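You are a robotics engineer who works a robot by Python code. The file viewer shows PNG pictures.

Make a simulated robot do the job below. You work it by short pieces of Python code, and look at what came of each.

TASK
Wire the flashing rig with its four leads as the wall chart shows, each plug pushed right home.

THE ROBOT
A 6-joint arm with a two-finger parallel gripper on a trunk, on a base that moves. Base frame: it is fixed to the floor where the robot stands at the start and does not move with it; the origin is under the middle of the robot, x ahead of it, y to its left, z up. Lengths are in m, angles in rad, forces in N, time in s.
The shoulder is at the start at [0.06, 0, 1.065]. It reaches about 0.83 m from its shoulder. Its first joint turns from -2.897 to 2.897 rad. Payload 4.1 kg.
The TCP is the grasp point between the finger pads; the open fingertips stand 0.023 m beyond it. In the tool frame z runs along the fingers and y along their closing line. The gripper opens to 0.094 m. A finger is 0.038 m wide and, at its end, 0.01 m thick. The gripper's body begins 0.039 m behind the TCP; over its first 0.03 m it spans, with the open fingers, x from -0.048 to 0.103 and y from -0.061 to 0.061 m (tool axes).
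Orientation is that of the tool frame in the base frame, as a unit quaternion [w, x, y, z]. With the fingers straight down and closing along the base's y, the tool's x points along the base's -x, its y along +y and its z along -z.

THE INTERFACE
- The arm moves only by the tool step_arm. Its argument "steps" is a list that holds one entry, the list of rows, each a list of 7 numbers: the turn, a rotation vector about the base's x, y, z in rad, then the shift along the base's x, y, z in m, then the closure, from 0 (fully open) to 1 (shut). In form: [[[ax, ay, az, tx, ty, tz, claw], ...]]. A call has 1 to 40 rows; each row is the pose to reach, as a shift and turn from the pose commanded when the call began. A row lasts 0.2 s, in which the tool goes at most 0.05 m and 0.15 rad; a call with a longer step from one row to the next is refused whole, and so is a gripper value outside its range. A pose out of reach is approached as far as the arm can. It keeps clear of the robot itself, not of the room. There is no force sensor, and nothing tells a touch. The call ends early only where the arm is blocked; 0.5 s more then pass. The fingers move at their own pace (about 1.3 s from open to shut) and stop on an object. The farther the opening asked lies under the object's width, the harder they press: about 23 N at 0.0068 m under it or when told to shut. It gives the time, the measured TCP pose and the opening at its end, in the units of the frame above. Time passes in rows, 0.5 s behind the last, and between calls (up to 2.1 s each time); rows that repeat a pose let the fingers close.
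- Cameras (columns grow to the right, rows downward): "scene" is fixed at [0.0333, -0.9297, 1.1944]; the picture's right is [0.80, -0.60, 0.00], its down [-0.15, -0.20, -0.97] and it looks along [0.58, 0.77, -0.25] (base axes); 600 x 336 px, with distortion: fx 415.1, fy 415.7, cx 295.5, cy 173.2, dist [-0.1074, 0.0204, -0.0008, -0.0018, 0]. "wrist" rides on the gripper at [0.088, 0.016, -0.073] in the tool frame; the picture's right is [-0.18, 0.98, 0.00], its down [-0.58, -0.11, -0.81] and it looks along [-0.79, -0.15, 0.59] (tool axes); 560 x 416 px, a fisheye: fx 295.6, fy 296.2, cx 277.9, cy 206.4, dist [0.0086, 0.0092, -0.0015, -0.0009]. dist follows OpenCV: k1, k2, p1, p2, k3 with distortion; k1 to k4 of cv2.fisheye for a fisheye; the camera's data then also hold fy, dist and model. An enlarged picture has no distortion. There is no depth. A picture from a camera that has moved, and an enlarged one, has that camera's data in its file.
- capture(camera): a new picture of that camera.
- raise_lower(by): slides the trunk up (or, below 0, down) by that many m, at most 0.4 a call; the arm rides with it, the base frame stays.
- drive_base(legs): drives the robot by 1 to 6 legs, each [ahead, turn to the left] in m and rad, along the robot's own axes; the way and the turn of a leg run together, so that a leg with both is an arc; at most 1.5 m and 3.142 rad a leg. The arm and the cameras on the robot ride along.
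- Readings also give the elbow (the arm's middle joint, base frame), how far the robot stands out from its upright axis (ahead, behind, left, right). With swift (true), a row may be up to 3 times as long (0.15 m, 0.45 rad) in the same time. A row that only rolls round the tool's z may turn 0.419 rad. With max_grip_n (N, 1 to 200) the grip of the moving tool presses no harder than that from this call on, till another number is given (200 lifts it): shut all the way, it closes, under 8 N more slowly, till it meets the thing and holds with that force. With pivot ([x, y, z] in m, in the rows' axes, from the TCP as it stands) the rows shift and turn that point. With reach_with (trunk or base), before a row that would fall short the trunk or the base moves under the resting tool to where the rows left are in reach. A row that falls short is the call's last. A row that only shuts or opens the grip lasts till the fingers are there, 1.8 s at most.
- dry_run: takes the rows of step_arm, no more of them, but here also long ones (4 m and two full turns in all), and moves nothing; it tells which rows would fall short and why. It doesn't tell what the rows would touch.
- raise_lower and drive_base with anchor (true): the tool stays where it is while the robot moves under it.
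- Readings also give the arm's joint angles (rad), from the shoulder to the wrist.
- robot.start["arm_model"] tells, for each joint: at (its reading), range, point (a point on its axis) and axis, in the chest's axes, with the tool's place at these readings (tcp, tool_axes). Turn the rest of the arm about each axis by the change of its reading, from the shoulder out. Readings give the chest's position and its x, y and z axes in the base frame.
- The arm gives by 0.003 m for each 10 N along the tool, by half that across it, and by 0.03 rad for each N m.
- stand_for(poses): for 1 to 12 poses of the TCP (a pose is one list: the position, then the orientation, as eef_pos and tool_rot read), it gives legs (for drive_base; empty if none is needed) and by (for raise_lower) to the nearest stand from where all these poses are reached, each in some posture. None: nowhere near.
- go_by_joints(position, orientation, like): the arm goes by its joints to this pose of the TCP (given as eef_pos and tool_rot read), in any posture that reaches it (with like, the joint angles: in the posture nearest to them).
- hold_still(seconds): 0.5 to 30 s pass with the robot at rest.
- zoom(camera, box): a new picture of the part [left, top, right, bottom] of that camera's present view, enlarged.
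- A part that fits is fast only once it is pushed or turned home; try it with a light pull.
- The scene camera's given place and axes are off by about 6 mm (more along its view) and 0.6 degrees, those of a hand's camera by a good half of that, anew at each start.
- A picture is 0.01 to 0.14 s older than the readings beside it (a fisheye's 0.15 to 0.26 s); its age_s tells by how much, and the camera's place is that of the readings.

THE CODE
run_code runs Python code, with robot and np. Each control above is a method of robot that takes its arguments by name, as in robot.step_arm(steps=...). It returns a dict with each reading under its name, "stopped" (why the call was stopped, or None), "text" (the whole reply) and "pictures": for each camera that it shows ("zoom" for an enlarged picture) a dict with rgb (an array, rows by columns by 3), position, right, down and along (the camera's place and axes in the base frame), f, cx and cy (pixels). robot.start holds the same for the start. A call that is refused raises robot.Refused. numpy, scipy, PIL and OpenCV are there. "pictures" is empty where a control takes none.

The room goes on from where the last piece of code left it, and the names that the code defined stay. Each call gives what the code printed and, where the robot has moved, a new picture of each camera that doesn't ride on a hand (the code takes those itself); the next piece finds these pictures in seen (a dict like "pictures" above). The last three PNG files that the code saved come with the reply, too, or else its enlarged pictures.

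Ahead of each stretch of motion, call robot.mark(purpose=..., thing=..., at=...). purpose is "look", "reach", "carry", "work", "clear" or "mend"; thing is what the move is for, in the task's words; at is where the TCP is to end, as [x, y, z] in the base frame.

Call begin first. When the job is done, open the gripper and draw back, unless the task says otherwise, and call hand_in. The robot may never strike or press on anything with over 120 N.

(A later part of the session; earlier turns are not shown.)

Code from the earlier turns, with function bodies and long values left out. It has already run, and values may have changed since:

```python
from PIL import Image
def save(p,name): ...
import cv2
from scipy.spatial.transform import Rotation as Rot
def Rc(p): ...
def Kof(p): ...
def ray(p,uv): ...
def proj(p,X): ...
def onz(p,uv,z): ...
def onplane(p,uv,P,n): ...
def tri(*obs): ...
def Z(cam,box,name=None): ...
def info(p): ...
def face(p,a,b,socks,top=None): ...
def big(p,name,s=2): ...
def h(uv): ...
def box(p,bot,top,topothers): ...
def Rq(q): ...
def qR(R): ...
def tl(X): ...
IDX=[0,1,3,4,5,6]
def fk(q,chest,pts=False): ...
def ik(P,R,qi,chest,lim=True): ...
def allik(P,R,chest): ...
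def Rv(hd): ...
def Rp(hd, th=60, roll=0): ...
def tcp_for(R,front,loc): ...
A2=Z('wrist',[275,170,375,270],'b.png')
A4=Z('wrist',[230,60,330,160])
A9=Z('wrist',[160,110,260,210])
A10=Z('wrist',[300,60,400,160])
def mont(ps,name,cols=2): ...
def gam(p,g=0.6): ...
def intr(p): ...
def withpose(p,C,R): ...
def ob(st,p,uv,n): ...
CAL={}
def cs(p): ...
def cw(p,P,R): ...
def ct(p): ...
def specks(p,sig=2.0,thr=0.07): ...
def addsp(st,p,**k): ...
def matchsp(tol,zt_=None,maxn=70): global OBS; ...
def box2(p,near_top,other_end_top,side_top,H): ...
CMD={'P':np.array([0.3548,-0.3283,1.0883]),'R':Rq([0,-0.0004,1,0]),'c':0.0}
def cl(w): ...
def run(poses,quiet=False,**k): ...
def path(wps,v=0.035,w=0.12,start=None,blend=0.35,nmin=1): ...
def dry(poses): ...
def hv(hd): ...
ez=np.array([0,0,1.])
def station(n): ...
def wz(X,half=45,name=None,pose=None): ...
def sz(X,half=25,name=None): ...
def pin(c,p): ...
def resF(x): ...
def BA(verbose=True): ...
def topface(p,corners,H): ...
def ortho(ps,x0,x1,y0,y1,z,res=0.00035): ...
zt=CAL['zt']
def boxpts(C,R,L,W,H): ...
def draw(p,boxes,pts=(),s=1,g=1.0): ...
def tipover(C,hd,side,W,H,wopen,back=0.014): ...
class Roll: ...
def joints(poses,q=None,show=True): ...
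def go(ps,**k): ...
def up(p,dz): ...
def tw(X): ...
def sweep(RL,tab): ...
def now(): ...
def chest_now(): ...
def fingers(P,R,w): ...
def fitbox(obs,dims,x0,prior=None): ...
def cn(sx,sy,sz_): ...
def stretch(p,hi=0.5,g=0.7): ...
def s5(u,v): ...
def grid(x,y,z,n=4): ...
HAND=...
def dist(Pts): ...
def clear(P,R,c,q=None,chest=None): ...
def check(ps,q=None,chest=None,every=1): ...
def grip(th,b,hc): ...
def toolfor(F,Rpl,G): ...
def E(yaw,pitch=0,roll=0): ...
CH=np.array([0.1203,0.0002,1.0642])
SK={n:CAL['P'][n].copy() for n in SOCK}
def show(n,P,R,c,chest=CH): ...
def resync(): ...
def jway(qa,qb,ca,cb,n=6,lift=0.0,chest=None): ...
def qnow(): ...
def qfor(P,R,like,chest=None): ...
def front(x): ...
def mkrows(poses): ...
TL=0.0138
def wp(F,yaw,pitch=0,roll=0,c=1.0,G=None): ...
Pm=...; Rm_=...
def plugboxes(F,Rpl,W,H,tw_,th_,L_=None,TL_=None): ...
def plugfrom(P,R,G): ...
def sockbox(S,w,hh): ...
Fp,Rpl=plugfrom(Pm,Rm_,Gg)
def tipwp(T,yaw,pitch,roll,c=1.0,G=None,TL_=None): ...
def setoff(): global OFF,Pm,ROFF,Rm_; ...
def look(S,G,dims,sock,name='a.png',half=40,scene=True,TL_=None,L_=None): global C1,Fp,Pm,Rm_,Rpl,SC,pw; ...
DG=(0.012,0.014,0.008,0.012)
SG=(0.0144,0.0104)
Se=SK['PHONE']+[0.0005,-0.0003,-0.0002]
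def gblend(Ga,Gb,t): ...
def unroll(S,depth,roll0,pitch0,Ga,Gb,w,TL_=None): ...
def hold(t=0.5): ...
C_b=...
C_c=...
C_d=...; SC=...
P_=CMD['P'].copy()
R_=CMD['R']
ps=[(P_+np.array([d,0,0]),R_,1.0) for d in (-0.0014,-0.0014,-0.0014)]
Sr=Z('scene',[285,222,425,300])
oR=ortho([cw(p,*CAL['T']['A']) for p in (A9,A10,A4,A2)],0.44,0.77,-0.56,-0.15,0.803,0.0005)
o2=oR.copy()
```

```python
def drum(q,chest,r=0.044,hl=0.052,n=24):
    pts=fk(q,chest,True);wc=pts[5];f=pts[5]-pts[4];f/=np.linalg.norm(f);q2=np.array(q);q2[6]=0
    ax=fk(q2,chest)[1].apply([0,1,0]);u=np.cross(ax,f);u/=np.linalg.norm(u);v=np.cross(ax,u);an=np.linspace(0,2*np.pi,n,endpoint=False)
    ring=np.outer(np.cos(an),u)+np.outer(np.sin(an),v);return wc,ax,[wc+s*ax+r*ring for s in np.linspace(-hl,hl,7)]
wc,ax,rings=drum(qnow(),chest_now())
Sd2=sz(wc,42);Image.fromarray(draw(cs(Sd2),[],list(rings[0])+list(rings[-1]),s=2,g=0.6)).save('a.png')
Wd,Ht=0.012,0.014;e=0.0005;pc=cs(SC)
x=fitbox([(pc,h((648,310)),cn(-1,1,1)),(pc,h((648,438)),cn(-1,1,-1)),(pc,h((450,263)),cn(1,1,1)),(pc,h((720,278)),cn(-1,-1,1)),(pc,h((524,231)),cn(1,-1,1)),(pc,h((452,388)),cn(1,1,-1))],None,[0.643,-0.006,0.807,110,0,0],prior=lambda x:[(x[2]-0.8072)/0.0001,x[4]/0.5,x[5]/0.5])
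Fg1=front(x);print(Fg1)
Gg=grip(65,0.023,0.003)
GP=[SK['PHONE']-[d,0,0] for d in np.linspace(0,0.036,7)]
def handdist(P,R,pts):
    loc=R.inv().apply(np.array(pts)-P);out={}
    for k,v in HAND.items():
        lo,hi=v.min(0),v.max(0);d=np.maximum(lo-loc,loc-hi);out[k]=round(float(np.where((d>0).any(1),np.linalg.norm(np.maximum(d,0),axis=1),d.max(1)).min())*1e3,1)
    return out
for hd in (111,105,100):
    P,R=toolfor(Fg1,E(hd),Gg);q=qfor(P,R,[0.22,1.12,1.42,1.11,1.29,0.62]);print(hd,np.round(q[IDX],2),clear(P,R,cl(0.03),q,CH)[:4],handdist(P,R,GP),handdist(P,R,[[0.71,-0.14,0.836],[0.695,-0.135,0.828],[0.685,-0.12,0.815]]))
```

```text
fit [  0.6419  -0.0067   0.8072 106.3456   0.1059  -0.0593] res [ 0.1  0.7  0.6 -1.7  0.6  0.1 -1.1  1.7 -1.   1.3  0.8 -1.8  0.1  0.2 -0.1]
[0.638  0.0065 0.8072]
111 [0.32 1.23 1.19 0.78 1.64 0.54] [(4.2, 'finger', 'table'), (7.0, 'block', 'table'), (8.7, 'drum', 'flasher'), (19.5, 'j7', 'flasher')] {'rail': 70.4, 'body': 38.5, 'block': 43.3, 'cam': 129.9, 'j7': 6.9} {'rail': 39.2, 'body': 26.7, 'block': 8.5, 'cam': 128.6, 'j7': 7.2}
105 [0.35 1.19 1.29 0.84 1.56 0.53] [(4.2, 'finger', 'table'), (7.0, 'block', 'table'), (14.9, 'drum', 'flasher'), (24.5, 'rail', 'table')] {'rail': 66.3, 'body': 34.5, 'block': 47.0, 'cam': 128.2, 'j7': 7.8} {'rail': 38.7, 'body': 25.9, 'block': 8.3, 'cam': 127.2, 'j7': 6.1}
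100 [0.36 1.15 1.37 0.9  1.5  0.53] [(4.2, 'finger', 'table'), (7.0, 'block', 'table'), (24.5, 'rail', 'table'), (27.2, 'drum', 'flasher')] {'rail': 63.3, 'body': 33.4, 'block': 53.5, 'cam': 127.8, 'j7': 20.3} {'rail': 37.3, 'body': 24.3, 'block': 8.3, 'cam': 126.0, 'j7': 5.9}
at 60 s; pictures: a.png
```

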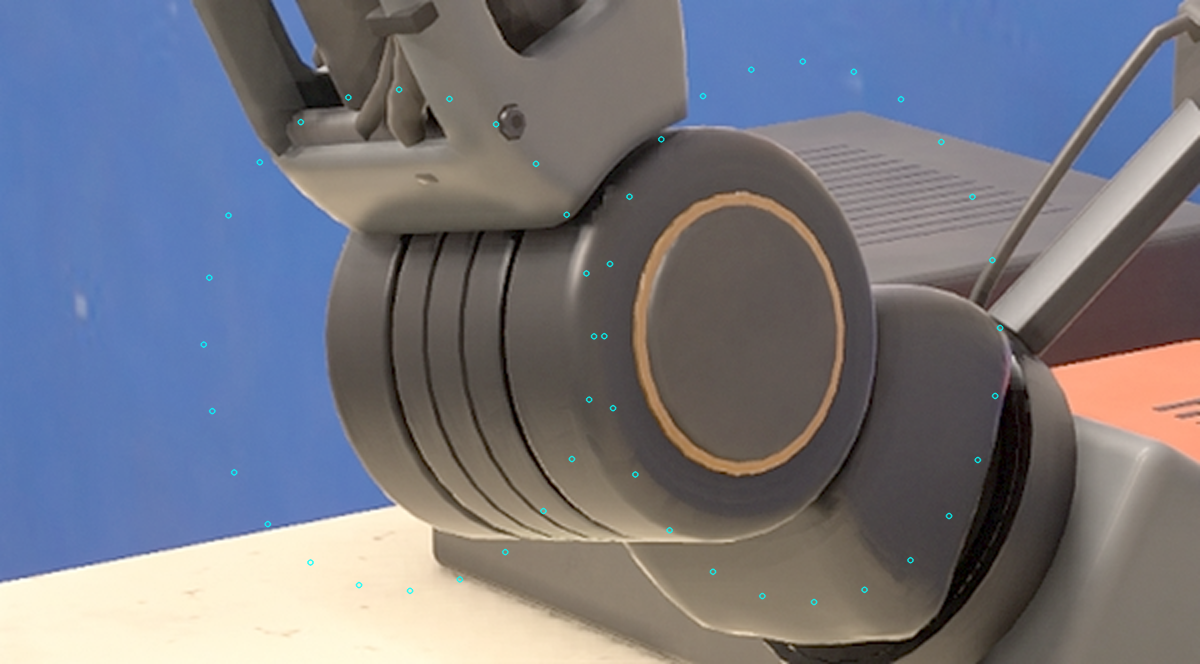

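```python
HAND['j7']=grid((-.036,.036),(-.036,.036),(-.145,-.095))
import inspect
def clear(P,R,c,q=None,chest=None):
    w=(1-c)*0.0943;parts={k:P+R.apply(v) for k,v in HAND.items()}
    parts['finger']=P+R.apply(np.vstack([grid((-.019,.019),(s*w/2,s*(w/2+.010)),(0.0,.023),3) for s in(-1,1)]+[grid((-.019,.019),(s*w/2,s*(w/2+.014)),(-.039,0.0),3) for s in(-1,1)]))
    if q is not None:
        wc,ax,rings=drum(q,chest,0.037,0.039,16);parts['drum']=np.vstack(rings[::3]+[wc+0.055*ax,wc-0.055*ax])
        f=wc-fk(q,chest,True)[4];f/=np.linalg.norm(f);an=np.linspace(0,2*np.pi,12,endpoint=False)
        ring2=np.outer(np.cos(an),ax)+np.outer(np.sin(an),np.cross(ax,f));parts['forearm']=np.vstack([wc-t*f+0.04*ring2 for t in(.04,.1,.15,.2)])
    return sorted((round(float(d)*1e3,1),k,o) for k,v in parts.items() for o,d in dist(v).items())
OFF=np.array([0.0003,0.0003,0.0006]);hd=102
Pg,Rg_=toolfor([Fg1[0],Fg1[1],zt+0.007],E(hd),Gg);Ph=Pg+ez*0.025-OFF;co=cl(0.030)
P_=CMD['P']+[0.0022,0,0];R_=CMD['R']
mid=toolfor([0.70,-0.075,0.895],E(50),Gg)
ps=[(P_,R_,co)]+path([(P_+[-0.012,0,0.04],R_,co),(mid[0],mid[1],co),(Ph+ez*0.025,Rg_,co),(Ph,Rg_,co)],v=0.035,w=0.14,start=(P_,R_,co))
check(ps,every=3)
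robot.mark(purpose='clear',thing='green lead',at=(P_+[-0.012,0,0.04]).tolist())
if go(ps[:5],quiet=True):
    robot.mark(purpose='reach',thing='green lead',at=(Ph+OFF).tolist())
    go(ps[5:])
    setoff();print(OFF)
    C1=wz(Fg1-E(hd).apply([0.008,0,0]),55,'a.png');big(Z('scene',[245,180,375,255]),'b.png')
```

```text
0 [ 0.732 -0.142  0.858] [0.34 0.84 1.89 2.64 0.63 0.23] dq 0.00   [(1.8, 'finger', 'flasher'), (30.1, 'finger', 'table')]
3 [ 0.714 -0.137  0.901] [0.38 0.71 1.97 2.4  0.64 0.37] dq 0.19   [(27.0, 'finger', 'flasher'), (71.2, 'finger', 'dock')]
6 [ 0.695 -0.119  0.911] [0.48 0.73 1.92 1.83 0.88 0.56] dq 0.17   [(41.9, 'finger', 'flasher'), (82.6, 'finger', 'table')]
9 [ 0.676 -0.097  0.913] [0.51 0.8  1.79 1.43 1.13 0.62] dq 0.12   [(58.2, 'finger', 'flasher'), (80.8, 'rail', 'flasher')]
12 [ 0.661 -0.065  0.899] [0.46 0.91 1.61 1.14 1.34 0.62] dq 0.09   [(67.8, 'rail', 'flasher'), (72.4, 'finger', 'table')]
15 [ 0.646 -0.032  0.882] [0.37 1.03 1.42 0.89 1.54 0.58] dq 0.08   [(55.0, 'finger', 'table'), (55.3, 'body', 'flasher')]
17 [ 0.645 -0.029  0.855] [0.36 1.1  1.37 0.87 1.54 0.55] dq 0.02   [(28.4, 'finger', 'table'), (31.3, 'block', 'table')]
t 64.2 stopped None rows 13 cmd [ 0.6451 -0.0288  0.8554] meas-cmd mm [-0.1  0.5  1.4] rot mrad [ 0.8 -2.6  0.5] fk-cmd [ 0.  -0.4  1.2] [-0.7 -2.1 -0.4] open 0.0301 q [0.358, 1.1, 0.0, 1.374, 0.871, 1.539, 0.548] [-0.495, 0.095]
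[-0.0004  0.0001  0.002 ]
at 64 s; pictures: scene, a.png, b.png
```

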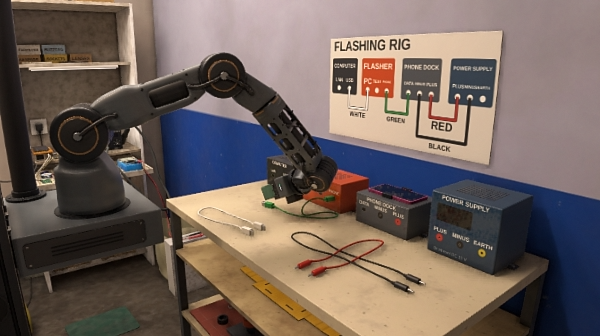

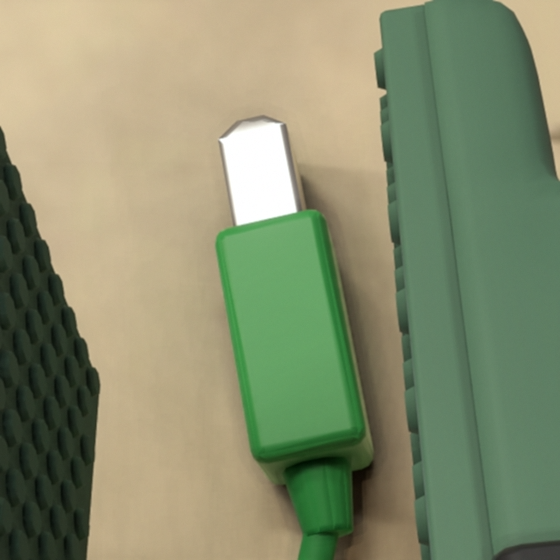

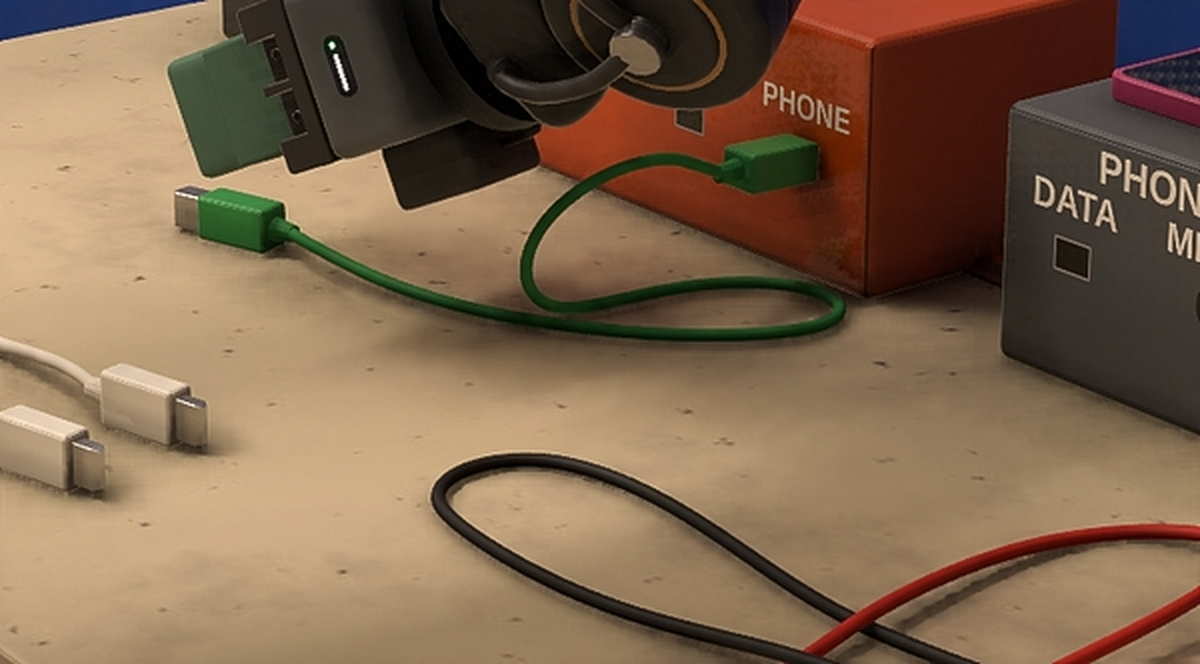

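```python
def topfit(p,uvs,H):
    q_=np.array([onz(p,uv,zt+H) for uv in uvs]);d=(q_[2]+q_[3]-q_[0]-q_[1])/2;hd_=np.degrees(np.arctan2(d[1],d[0]));Ff=(q_[2]+q_[3])/2
    print('L %.4f W %.4f %.4f hd %.1f'%(np.linalg.norm(d),np.linalg.norm(q_[1]-q_[0]),np.linalg.norm(q_[3]-q_[2]),hd_),Ff);return Ff,hd_
Ff,hd2=topfit(cw(C1,Pm,Rm_),[(252,462),(367,439),(323,208),(215,231)],0.0137)
hd=103.5
ctr=Ff-E(hd2).apply([0.022,0,0]);F=ctr+E(hd).apply([0.022,0,0]);F[2]=zt+0.007
OFF=np.array([-0.0002,0.0002,0.0014]);ROFF=Rot.identity()
Pg,Rg_=toolfor(F,E(hd),Gg);Pg=Pg-OFF
ps=path([(Pg,Rg_,co)],v=0.012)
ps+=[(Pg,Rg_,1.0)]
robot.mark(purpose='reach',thing='green lead',at=(Pg+OFF).tolist())
go(ps)
OFF=np.array([0.0003,0.0002,0.0011])
pre=SK['DATA']-E(0,8.8,90).apply([TL+0.010,0,0])+ez*0.008
ps=[(CMD['P'],CMD['R'],1.0)]+path([wp([0.634,0.0,0.86],98),wp([0.645,-0.08,0.895],55,0,15),wp([0.69,-0.2,0.885],16,5,62),wp(pre,0,8.8,90)],v=0.03,w=0.115)
check(ps,every=3)
for P,R,c in ps[::3]: print(min(handdist(P,R,GP).values()),end=' ')
```

```text
L 0.0270 W 0.0126 0.0123 hd 106.6 [0.6381 0.0055 0.8137]
t 66.5 stopped None rows 6 cmd [ 0.6478 -0.0292  0.8296] meas-cmd mm [ 0.1 -0.2  1.2] rot mrad [ 0.9 -0.1 -0.4] fk-cmd [-0.2 -0.5  0.5] [ 0.4 -1.1 -0.2] open 0.0118 q [0.353, 1.183, 0.0, 1.299, 0.855, 1.545, 0.534] [-0.495, 0.095]
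0 [ 0.648 -0.029  0.83 ] [0.35 1.18 1.3  0.86 1.54 0.54] dq 0.00   [(2.6, 'finger', 'table'), (5.5, 'block', 'table')]
3 [ 0.639 -0.038  0.881] [0.39 1.01 1.48 0.91 1.51 0.57] dq 0.08   [(53.9, 'finger', 'table'), (56.5, 'block', 'table')]
6 [ 0.635 -0.07   0.898] [0.49 0.92 1.63 1.06 1.42 0.69] dq 0.05   [(70.0, 'block', 'table'), (70.3, 'finger', 'table')]
9 [ 0.632 -0.103  0.911] [0.58 0.83 1.75 1.2  1.33 0.82] dq 0.05   [(81.2, 'block', 'table'), (82.5, 'finger', 'table')]
12 [ 0.636 -0.137  0.913] [0.65 0.84 1.76 1.31 1.3  1.03] dq 0.08   [(80.4, 'block', 'table'), (84.7, 'finger', 'table')]
15 [ 0.646 -0.174  0.907] [0.7  0.9  1.7  1.39 1.32 1.29] dq 0.09   [(70.7, 'rail', 'table'), (73.7, 'block', 'table')]
18 [ 0.657 -0.21   0.901] [0.75 0.94 1.65 1.48 1.3  1.58] dq 0.10   [(60.7, 'rail', 'table'), (65.1, 'body', 'table')]
21 [ 0.673 -0.243  0.887] [0.77 1.02 1.57 1.59 1.28 1.84] dq 0.08   [(45.2, 'rail', 'table'), (49.3, 'body', 'table')]
24 [ 0.696 -0.271  0.864] [0.77 1.15 1.45 1.75 1.28 2.09] dq 0.08   [(22.4, 'rail', 'table'), (25.8, 'body', 'table')]
26 [ 0.704 -0.28   0.856] [0.77 1.18 1.41 1.81 1.27 2.17] dq 0.02   [(12.8, 'rail', 'table'), (15.7, 'body', 'table')]
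17.2 63.1 74.0 97.0 116.9 132.4 150.5 153.2 146.6
at 67 s; pictures: scene
```

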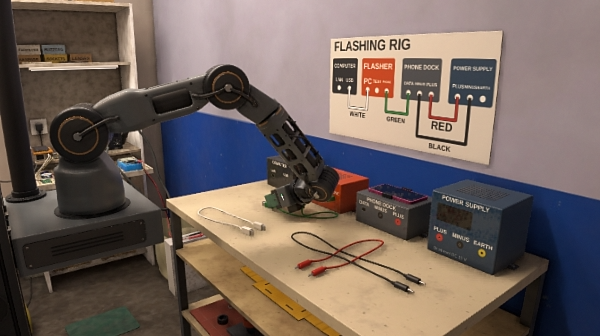

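```python
robot.mark(purpose='carry',thing='green lead',at=(ps[-1][0]+OFF).tolist())
if go(ps[1:]):
    look(SK['DATA'],Gg,DG,SG,half=55);big(Z('scene',[245,180,415,280]),'c.png')
    WC=robot.capture(camera='wrist')['pictures']['wrist'];save(WC,'b.png')
```

```text
t 72.0 stopped None rows 26 cmd [ 0.7037 -0.2805  0.8558] meas-cmd mm [-0.2 -1.3 -0.1] rot mrad [-0.5  1.1 -0.6] fk-cmd [ 0.8 -1.5  0.2] [-3.2  0.2 -1.5] open 0.0119 q [0.773, 1.185, 0.0, 1.403, 1.806, 1.264, 2.176] [-0.495, 0.095]
off [ 0.0001 -0.0013  0.0008] tip-S [-0.0101 -0.0015  0.0091] [-0.0876  8.8297 89.8681]
at 72 s; pictures: scene, a.png, c.png, b.png
```

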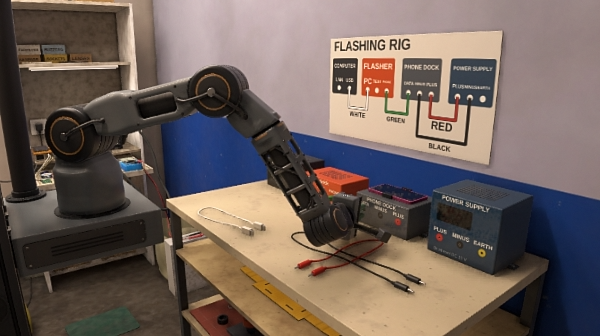

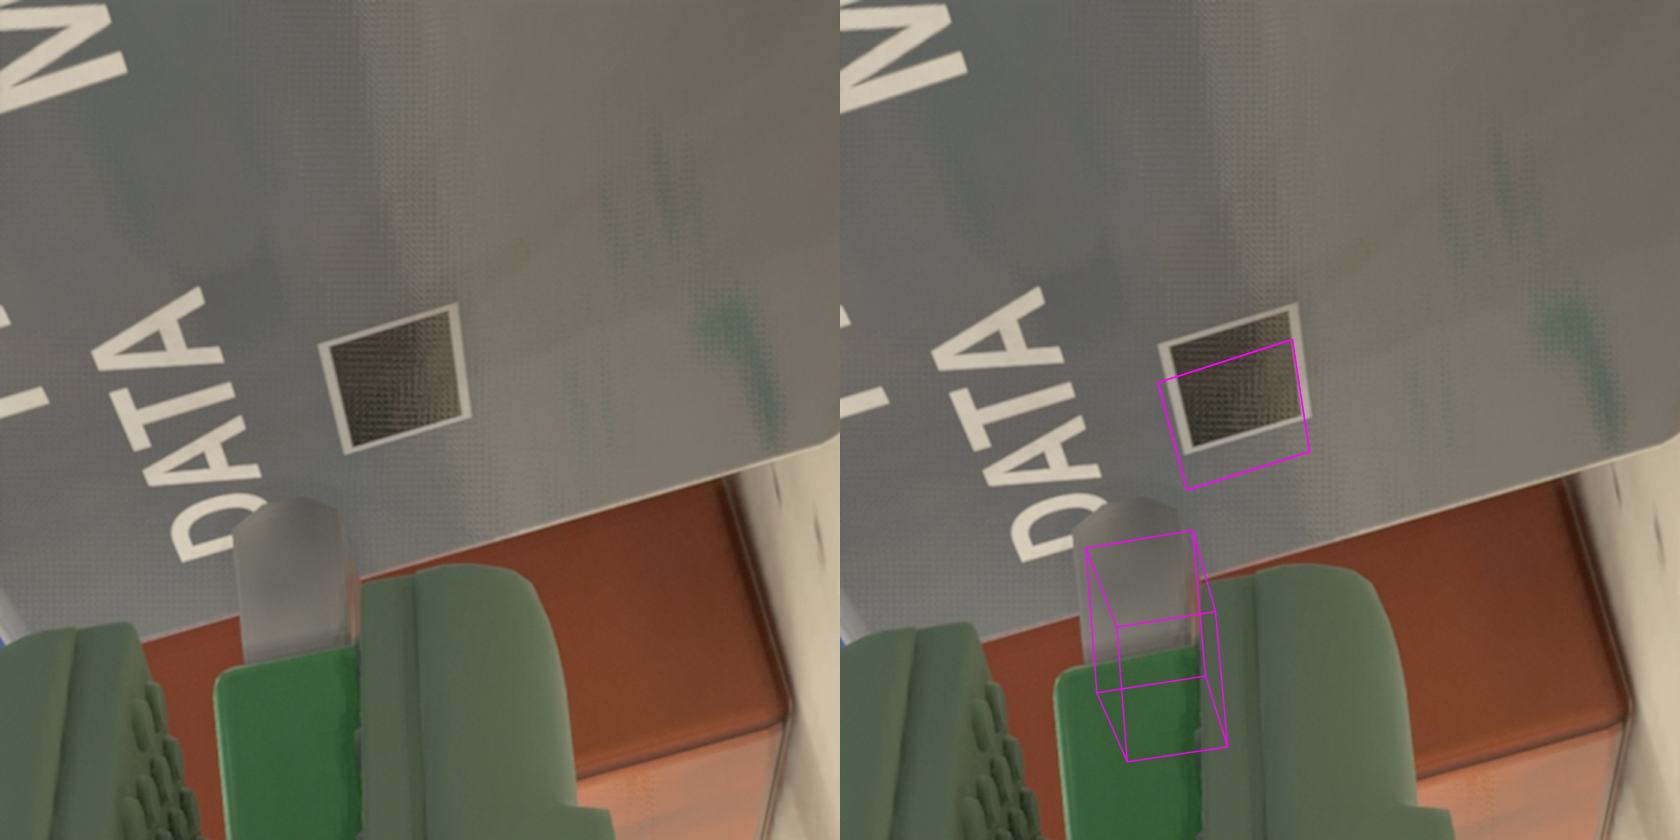

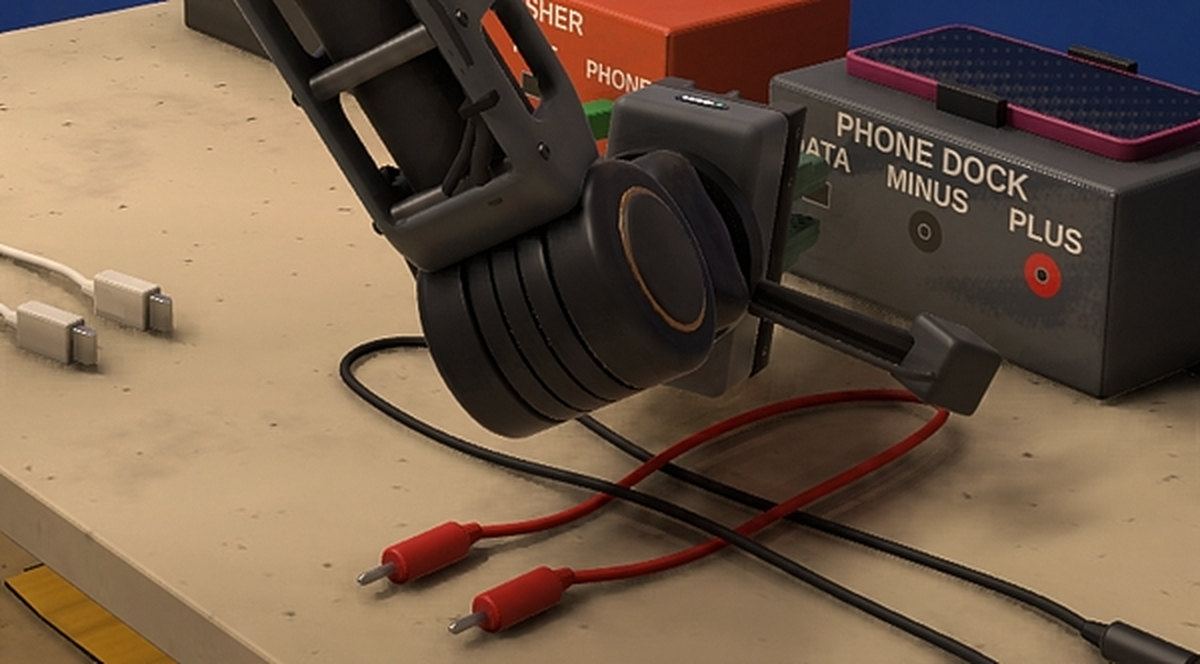

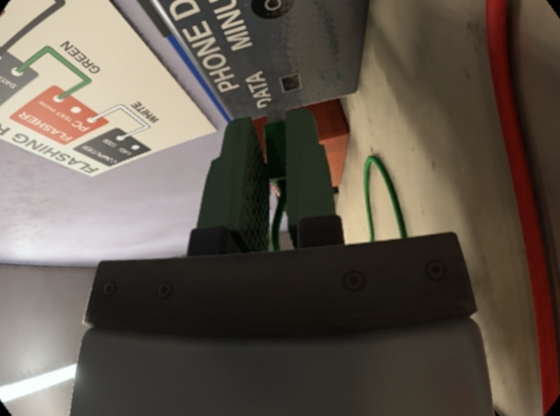

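```python
hold()
look(SK['DATA'],Gg,DG,SG,half=55,scene=False)
SC=sz(SK['DATA']-[0.015,0,0],20);bx=plugboxes(Fp,Rpl,*DG)+[sockbox(SK['DATA'],*SG)]
mont([cv2.resize(gam(SC),None,fx=2,fy=2,interpolation=cv2.INTER_CUBIC)[:,350:950],draw(cs(SC),bx+fingers(Pm,Rm_,0.0118),s=2,g=0.6)[:,350:950]],'b.png')
C2=wz(Fp-Rpl.apply([0.008,0,0]),60,pose=(Pm,Rm_));Image.fromarray(draw(cw(C2,Pm,Rm_),bx[:2],s=2,g=0.45)).save('c.png')
```

```text
t 72.5 meas-cmd [-0.4 -1.2  0.1] now-cmd [-0.1 -1.1  1.2] 0.0119 [0.773, 1.183, 0.0, 1.405, 1.806, 1.264, 2.175]
off [-0.0001 -0.0011  0.0012] tip-S [-0.0102 -0.0014  0.0095] [-0.1098  8.8132 89.7341]
at 73 s; pictures: scene, a.png, b.png, c.png
```

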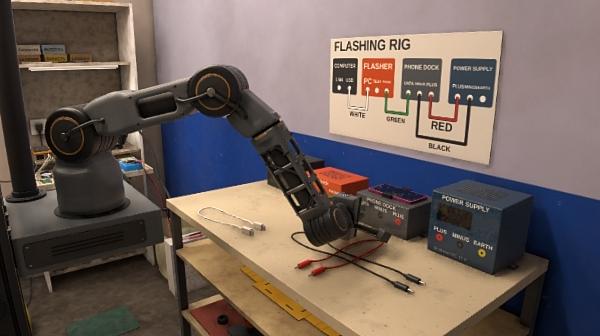

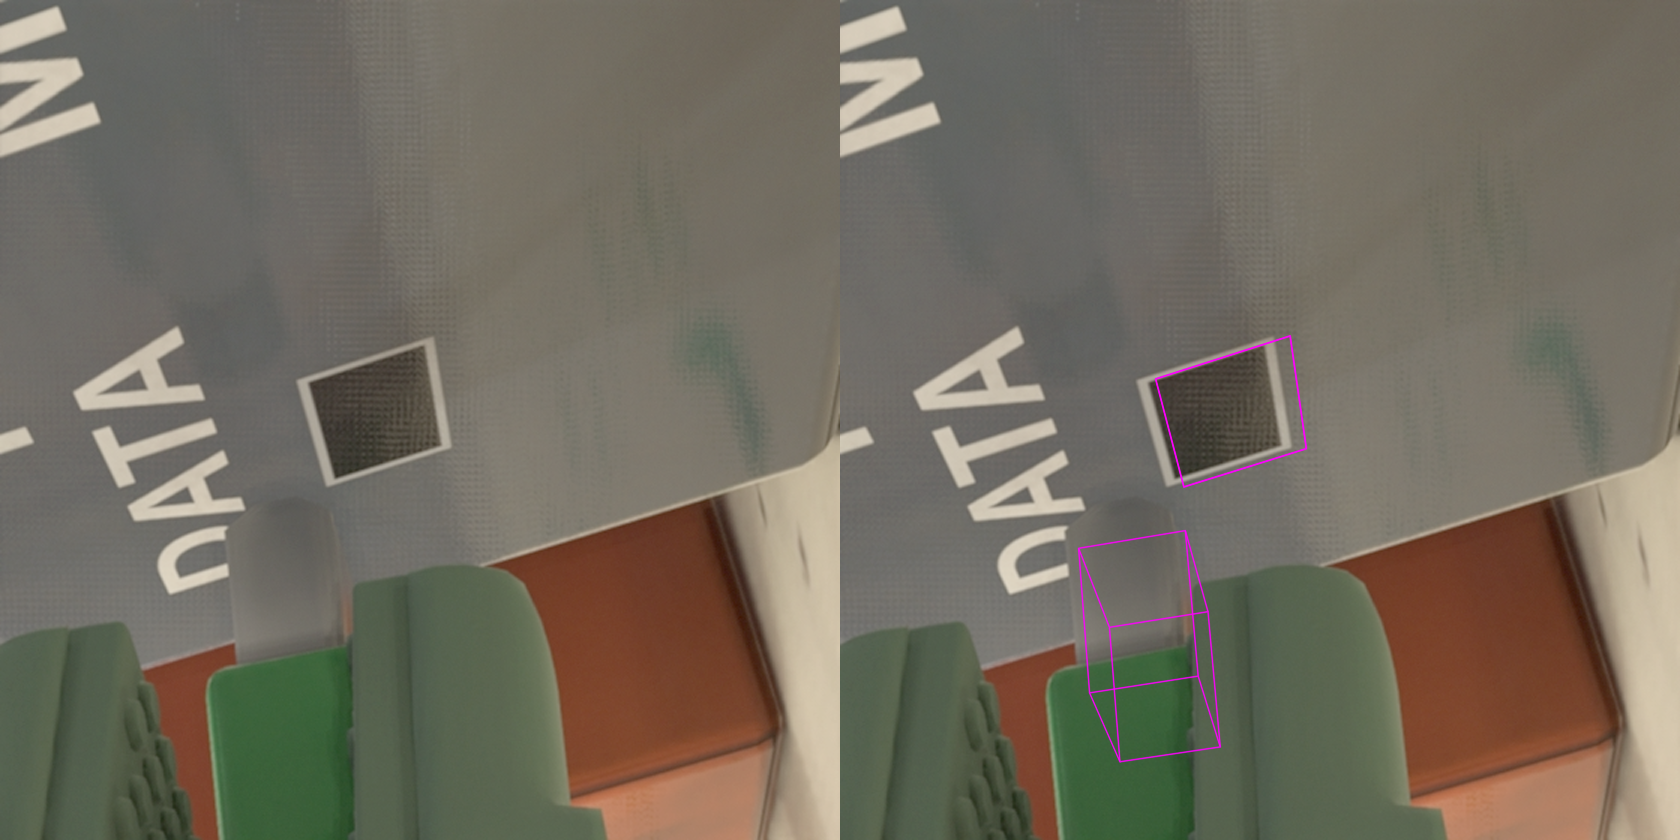

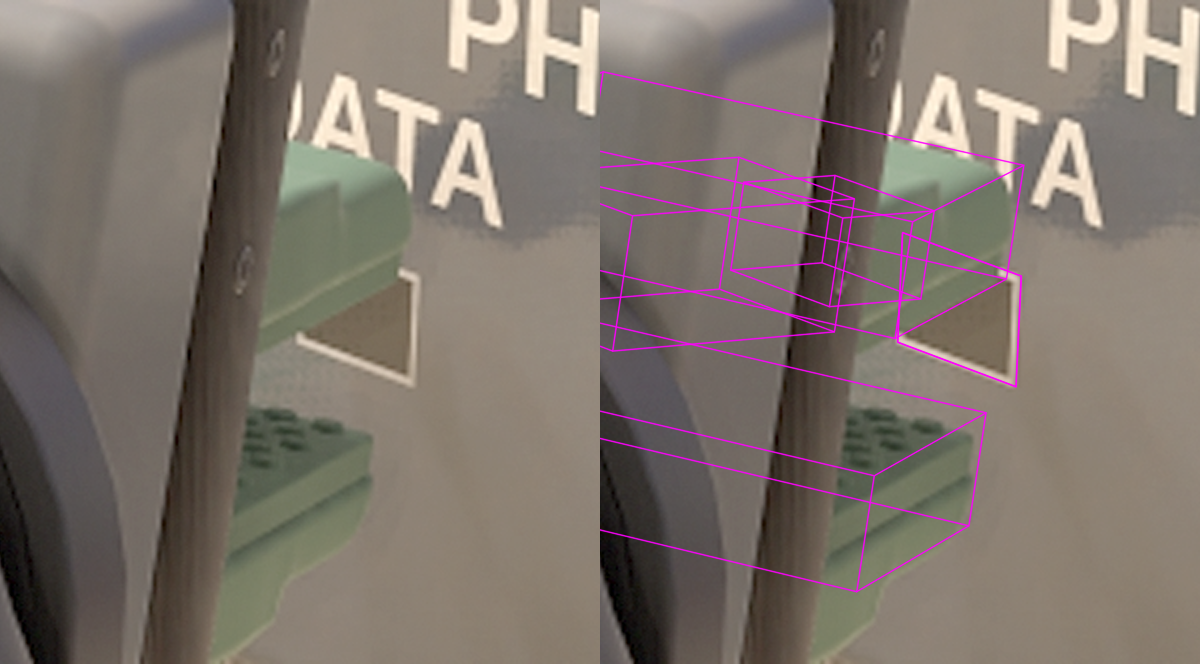

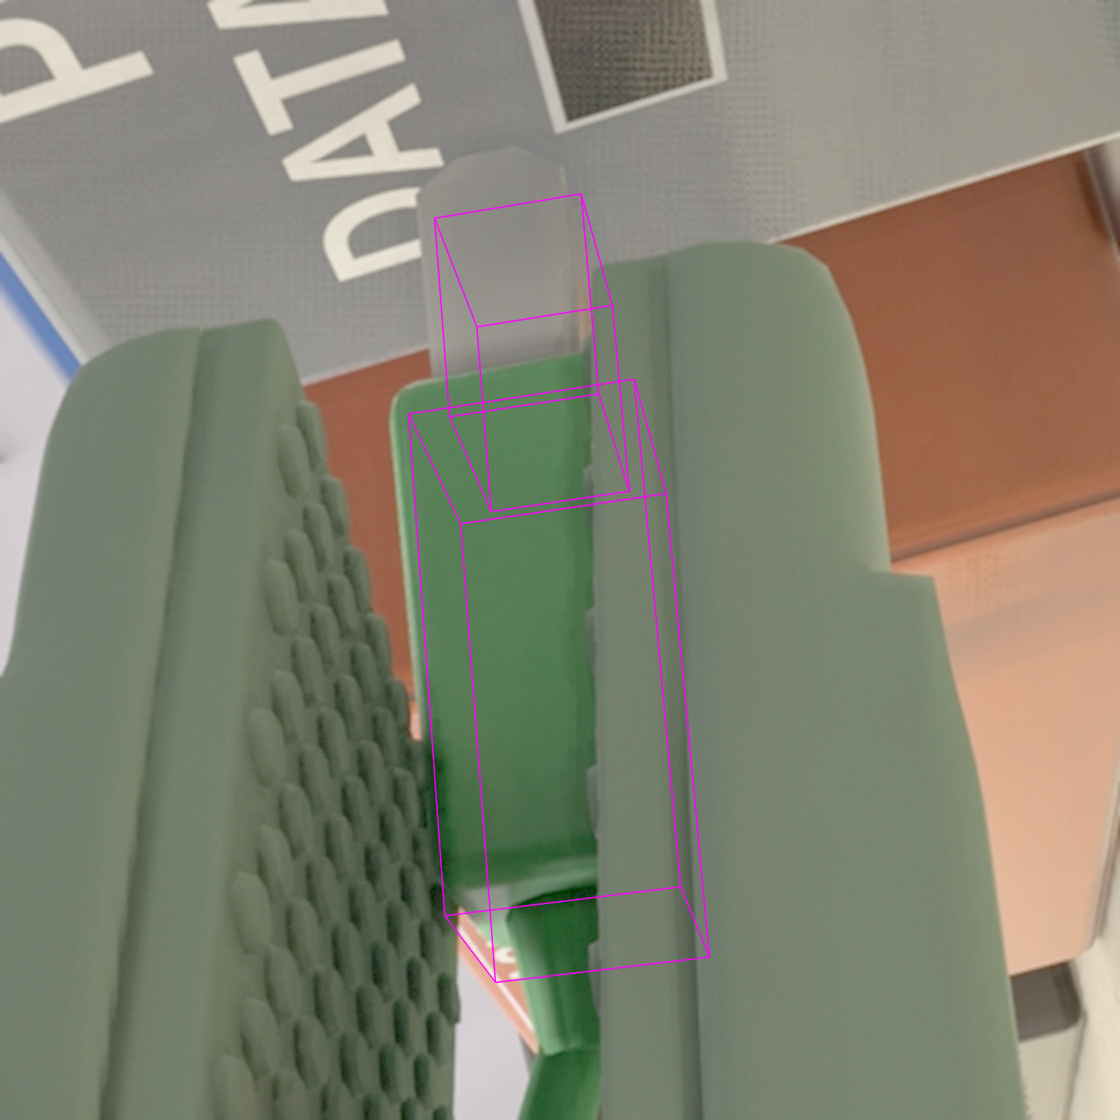

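```python
Gg1=grip(65,0.0247,0.003);setoff()
Se=SK['DATA']+[0.0001,0,0.0003]
ps=path([tipwp(Se+[-0.0035,0,0.0],0,8.2,90,G=Gg1),tipwp(Se+[0.002,0,-0.0002],0,8.2,90,G=Gg1),tipwp(Se+[0.0112,0,-0.0005],0,8.2,90,G=Gg1)],v=0.003,w=0.03,blend=0.3)
ps+=[ps[-1]]
check(ps,every=3)
robot.mark(purpose='work',thing='green lead',at=(ps[-1][0]+OFF).tolist())
if go(ps): look(Se,Gg1,DG,SG,scene=False);big(Z('scene',[285,190,405,260]),'c.png')
```

```text
0 [ 0.704 -0.28   0.855] [0.77 1.19 1.41 1.81 1.27 2.17] dq 0.00   [(12.1, 'rail', 'table'), (15.0, 'body', 'table')]
3 [ 0.708 -0.279  0.848] [0.77 1.21 1.38 1.82 1.27 2.17] dq 0.01   [(4.8, 'rail', 'table'), (7.6, 'body', 'table')]
6 [ 0.715 -0.279  0.846] [0.76 1.23 1.35 1.82 1.27 2.18] dq 0.01   [(2.4, 'rail', 'table'), (5.1, 'body', 'table')]
9 [ 0.723 -0.279  0.846] [0.75 1.24 1.32 1.83 1.26 2.2 ] dq 0.01   [(2.1, 'rail', 'table'), (4.8, 'body', 'table')]
11 [ 0.723 -0.279  0.846] [0.74 1.25 1.31 1.83 1.26 2.2 ] dq 0.00   [(2.1, 'rail', 'table'), (4.8, 'body', 'table')]
t 75.0 stopped None rows 12 cmd [ 0.7235 -0.2791  0.8456] meas-cmd mm [-3.8  0.2  1.3] rot mrad [-1.4  1.3  3.1] fk-cmd [-3.2 -0.7 -0.5] [-0.8  2.5  2.3] open 0.0118 q [0.75, 1.243, 0.0, 1.321, 1.82, 1.258, 2.199] [-0.495, 0.095]
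off [-0.0038 -0.0002  0.0008] tip-S [ 0.0074  0.0012 -0.001 ] [ 0.2442  8.3088 90.2064]
at 75 s; pictures: scene, a.png, c.png
```

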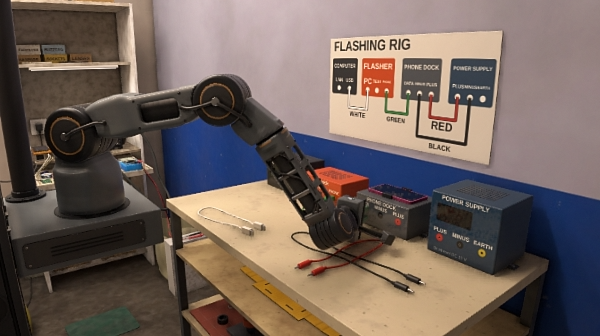

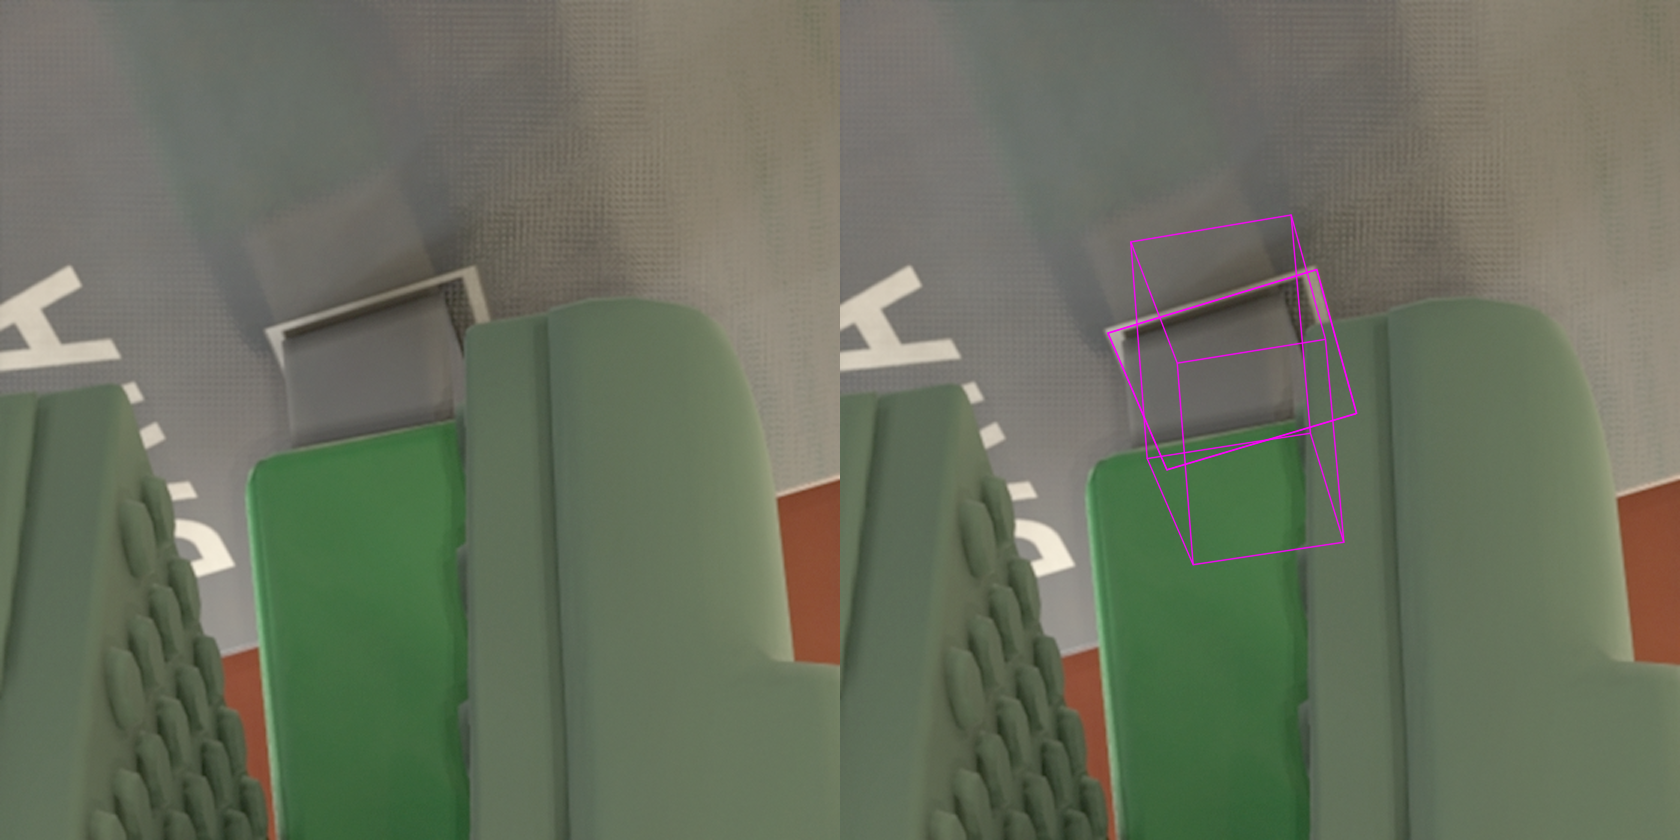

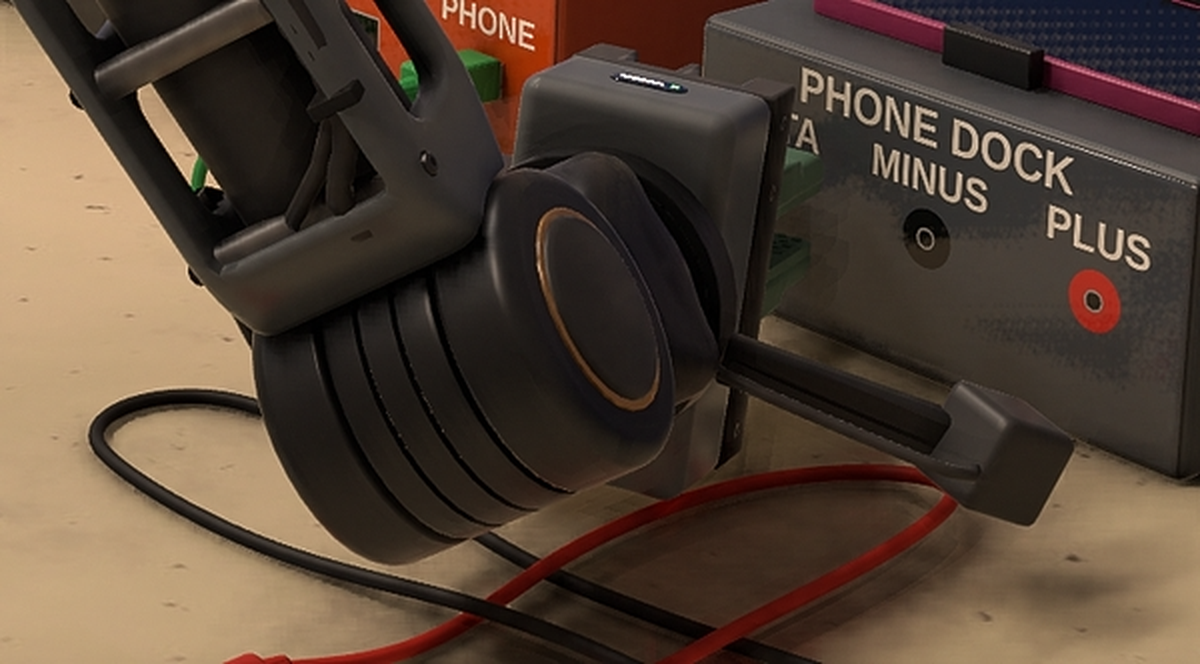

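```python
OFF=np.array([0.0,-0.0003,0.0007]);ROFF=Rot.identity();Gu=grip(58,0.023,0.009)
P_=CMD['P']+[-0.003,0,0.0004]
ps=[(CMD['P']+[-0.002,0,0.0002],CMD['R'],1.0),(P_,CMD['R'],cl(0.034))]
START=ps[-1]
ps+=unroll(Se,0.0076,90,8.3,Gg1,Gu,0.034);ps+=[ps[-1]]
check(ps,every=4)
robot.mark(purpose='reach',thing='green lead',at=(ps[-1][0]+OFF).tolist())
DGf=(0.014,0.012,0.012,0.008)
if go(ps):
    look(Se,Gu,DGf,SG,half=55,scene=False);big(Z('scene',[260,180,410,265]),'c.png')
```

```text
0 [ 0.721 -0.279  0.846] [0.75 1.24 1.32 1.83 1.26 2.2 ] dq 0.01   [(2.3, 'rail', 'table'), (5.0, 'body', 'table')]
4 [ 0.721 -0.279  0.853] [0.74 1.17 1.37 1.77 1.16 2.02] dq 0.09   [(9.5, 'finger', 'dock'), (12.4, 'rail', 'table')]
8 [ 0.722 -0.273  0.858] [0.71 1.07 1.47 1.77 0.99 1.56] dq 0.12   [(10.4, 'finger', 'dock'), (19.0, 'finger', 'table')]
12 [ 0.723 -0.263  0.859] [0.64 0.97 1.61 1.92 0.76 1.03] dq 0.15   [(9.7, 'finger', 'dock'), (22.6, 'finger', 'table')]
16 [ 0.724 -0.256  0.859] [0.58 0.92 1.7  2.22 0.62 0.49] dq 0.05   [(9.0, 'finger', 'dock'), (30.3, 'finger', 'table')]
17 [ 0.724 -0.256  0.859] [0.58 0.92 1.7  2.22 0.62 0.49] dq 0.00   [(9.0, 'finger', 'dock'), (30.3, 'finger', 'table')]
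t 78.8 stopped None rows 18 cmd [ 0.7244 -0.256   0.8586] meas-cmd mm [ 0.1 -1.6  0.6] rot mrad [-1.9 -0.9  3.5] fk-cmd [ 0.8 -1.4  1.3] [-3.1 -2.7  0.8] open 0.034 q [0.578, 0.916, 0.0, 1.696, 2.215, 0.618, 0.492] [-0.495, 0.095]
off [ 0.0002 -0.0012  0.0017] tip-S [ 0.0078 -0.0009  0.0011] [ 0.0967 -0.1216 -0.1546]
at 79 s; pictures: scene, a.png, c.png
```

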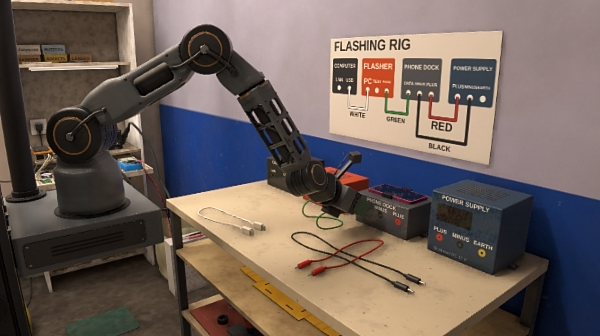

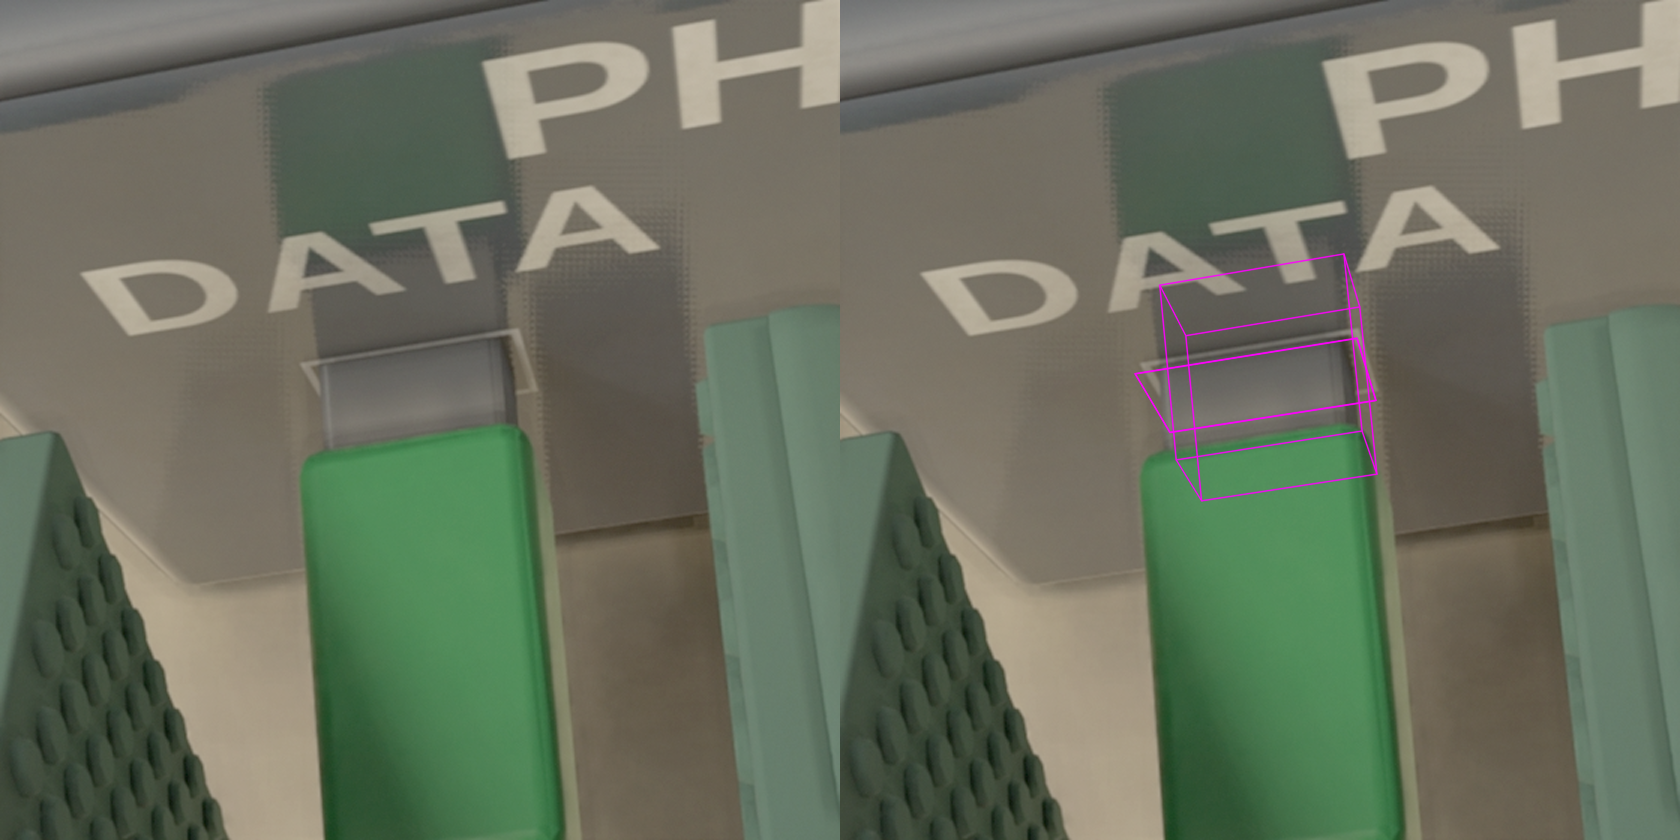

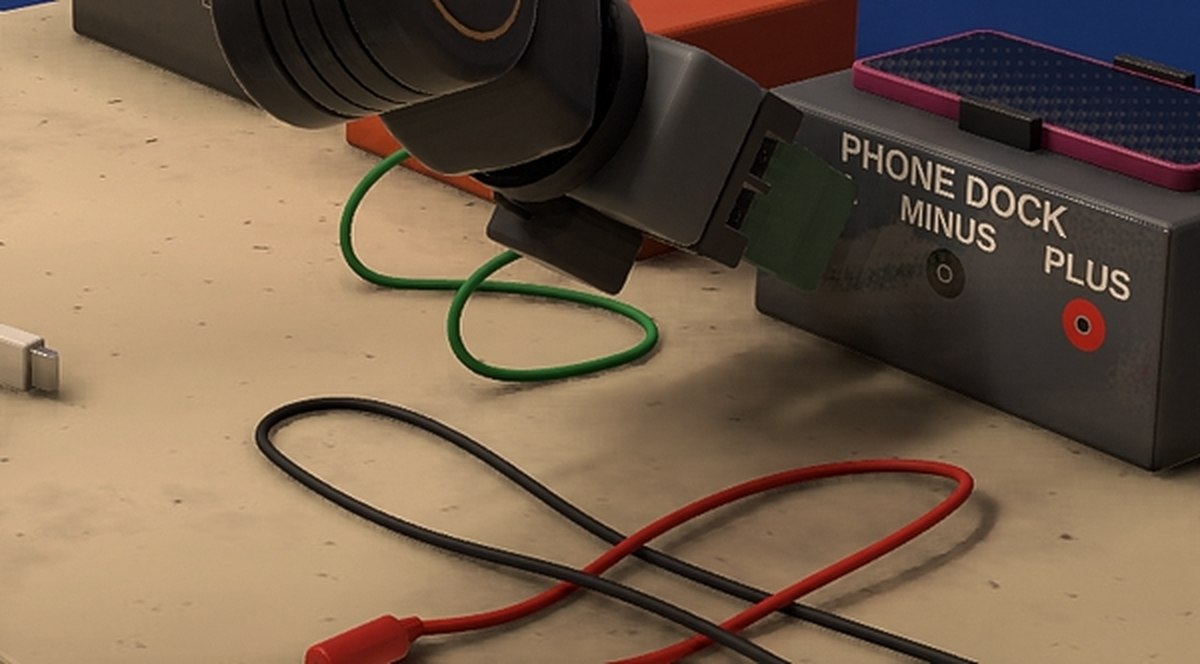

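```python
def pushhome(gap,over,dy=0,dz=0,hold_=3):
    P_=CMD['P']+[0,dy,dz];R_=CMD['R'];tot=gap+over;n=int(np.ceil(tot/0.003))
    return [(P_,R_,1.0),(P_,R_,1.0)]+[(P_+np.array([d,0,0]),R_,1.0) for d in np.linspace(0,tot,n+1)[1:]]+[(P_+np.array([tot,0,0]),R_,1.0)]*hold_
ps=pushhome(0.0068,0.009,0.0004,-0.0004,2)
robot.mark(purpose='work',thing='green lead',at=(CMD['P']+[0.0068,0,0]).tolist())
if go(ps):
    Pm,Rm_=now();C_a=wz(Se-[0.001,0,-0.004],25,pose=(Pm,Rm_));Image.fromarray(gam(C_a)).save('a.png')
```

```text
t 81.6 stopped None rows 10 cmd [ 0.7402 -0.2556  0.8582] meas-cmd mm [-8.6 -0.4  0.5] rot mrad [ 0.8 10.7  2.7] fk-cmd [-7.4 -1.6 -0.6] [-1.5 12.7 -1.9] open 0.0141 q [0.567, 0.93, 0.0, 1.663, 2.196, 0.588, 0.525] [-0.495, 0.095]
at 82 s; pictures: scene, a.png
```

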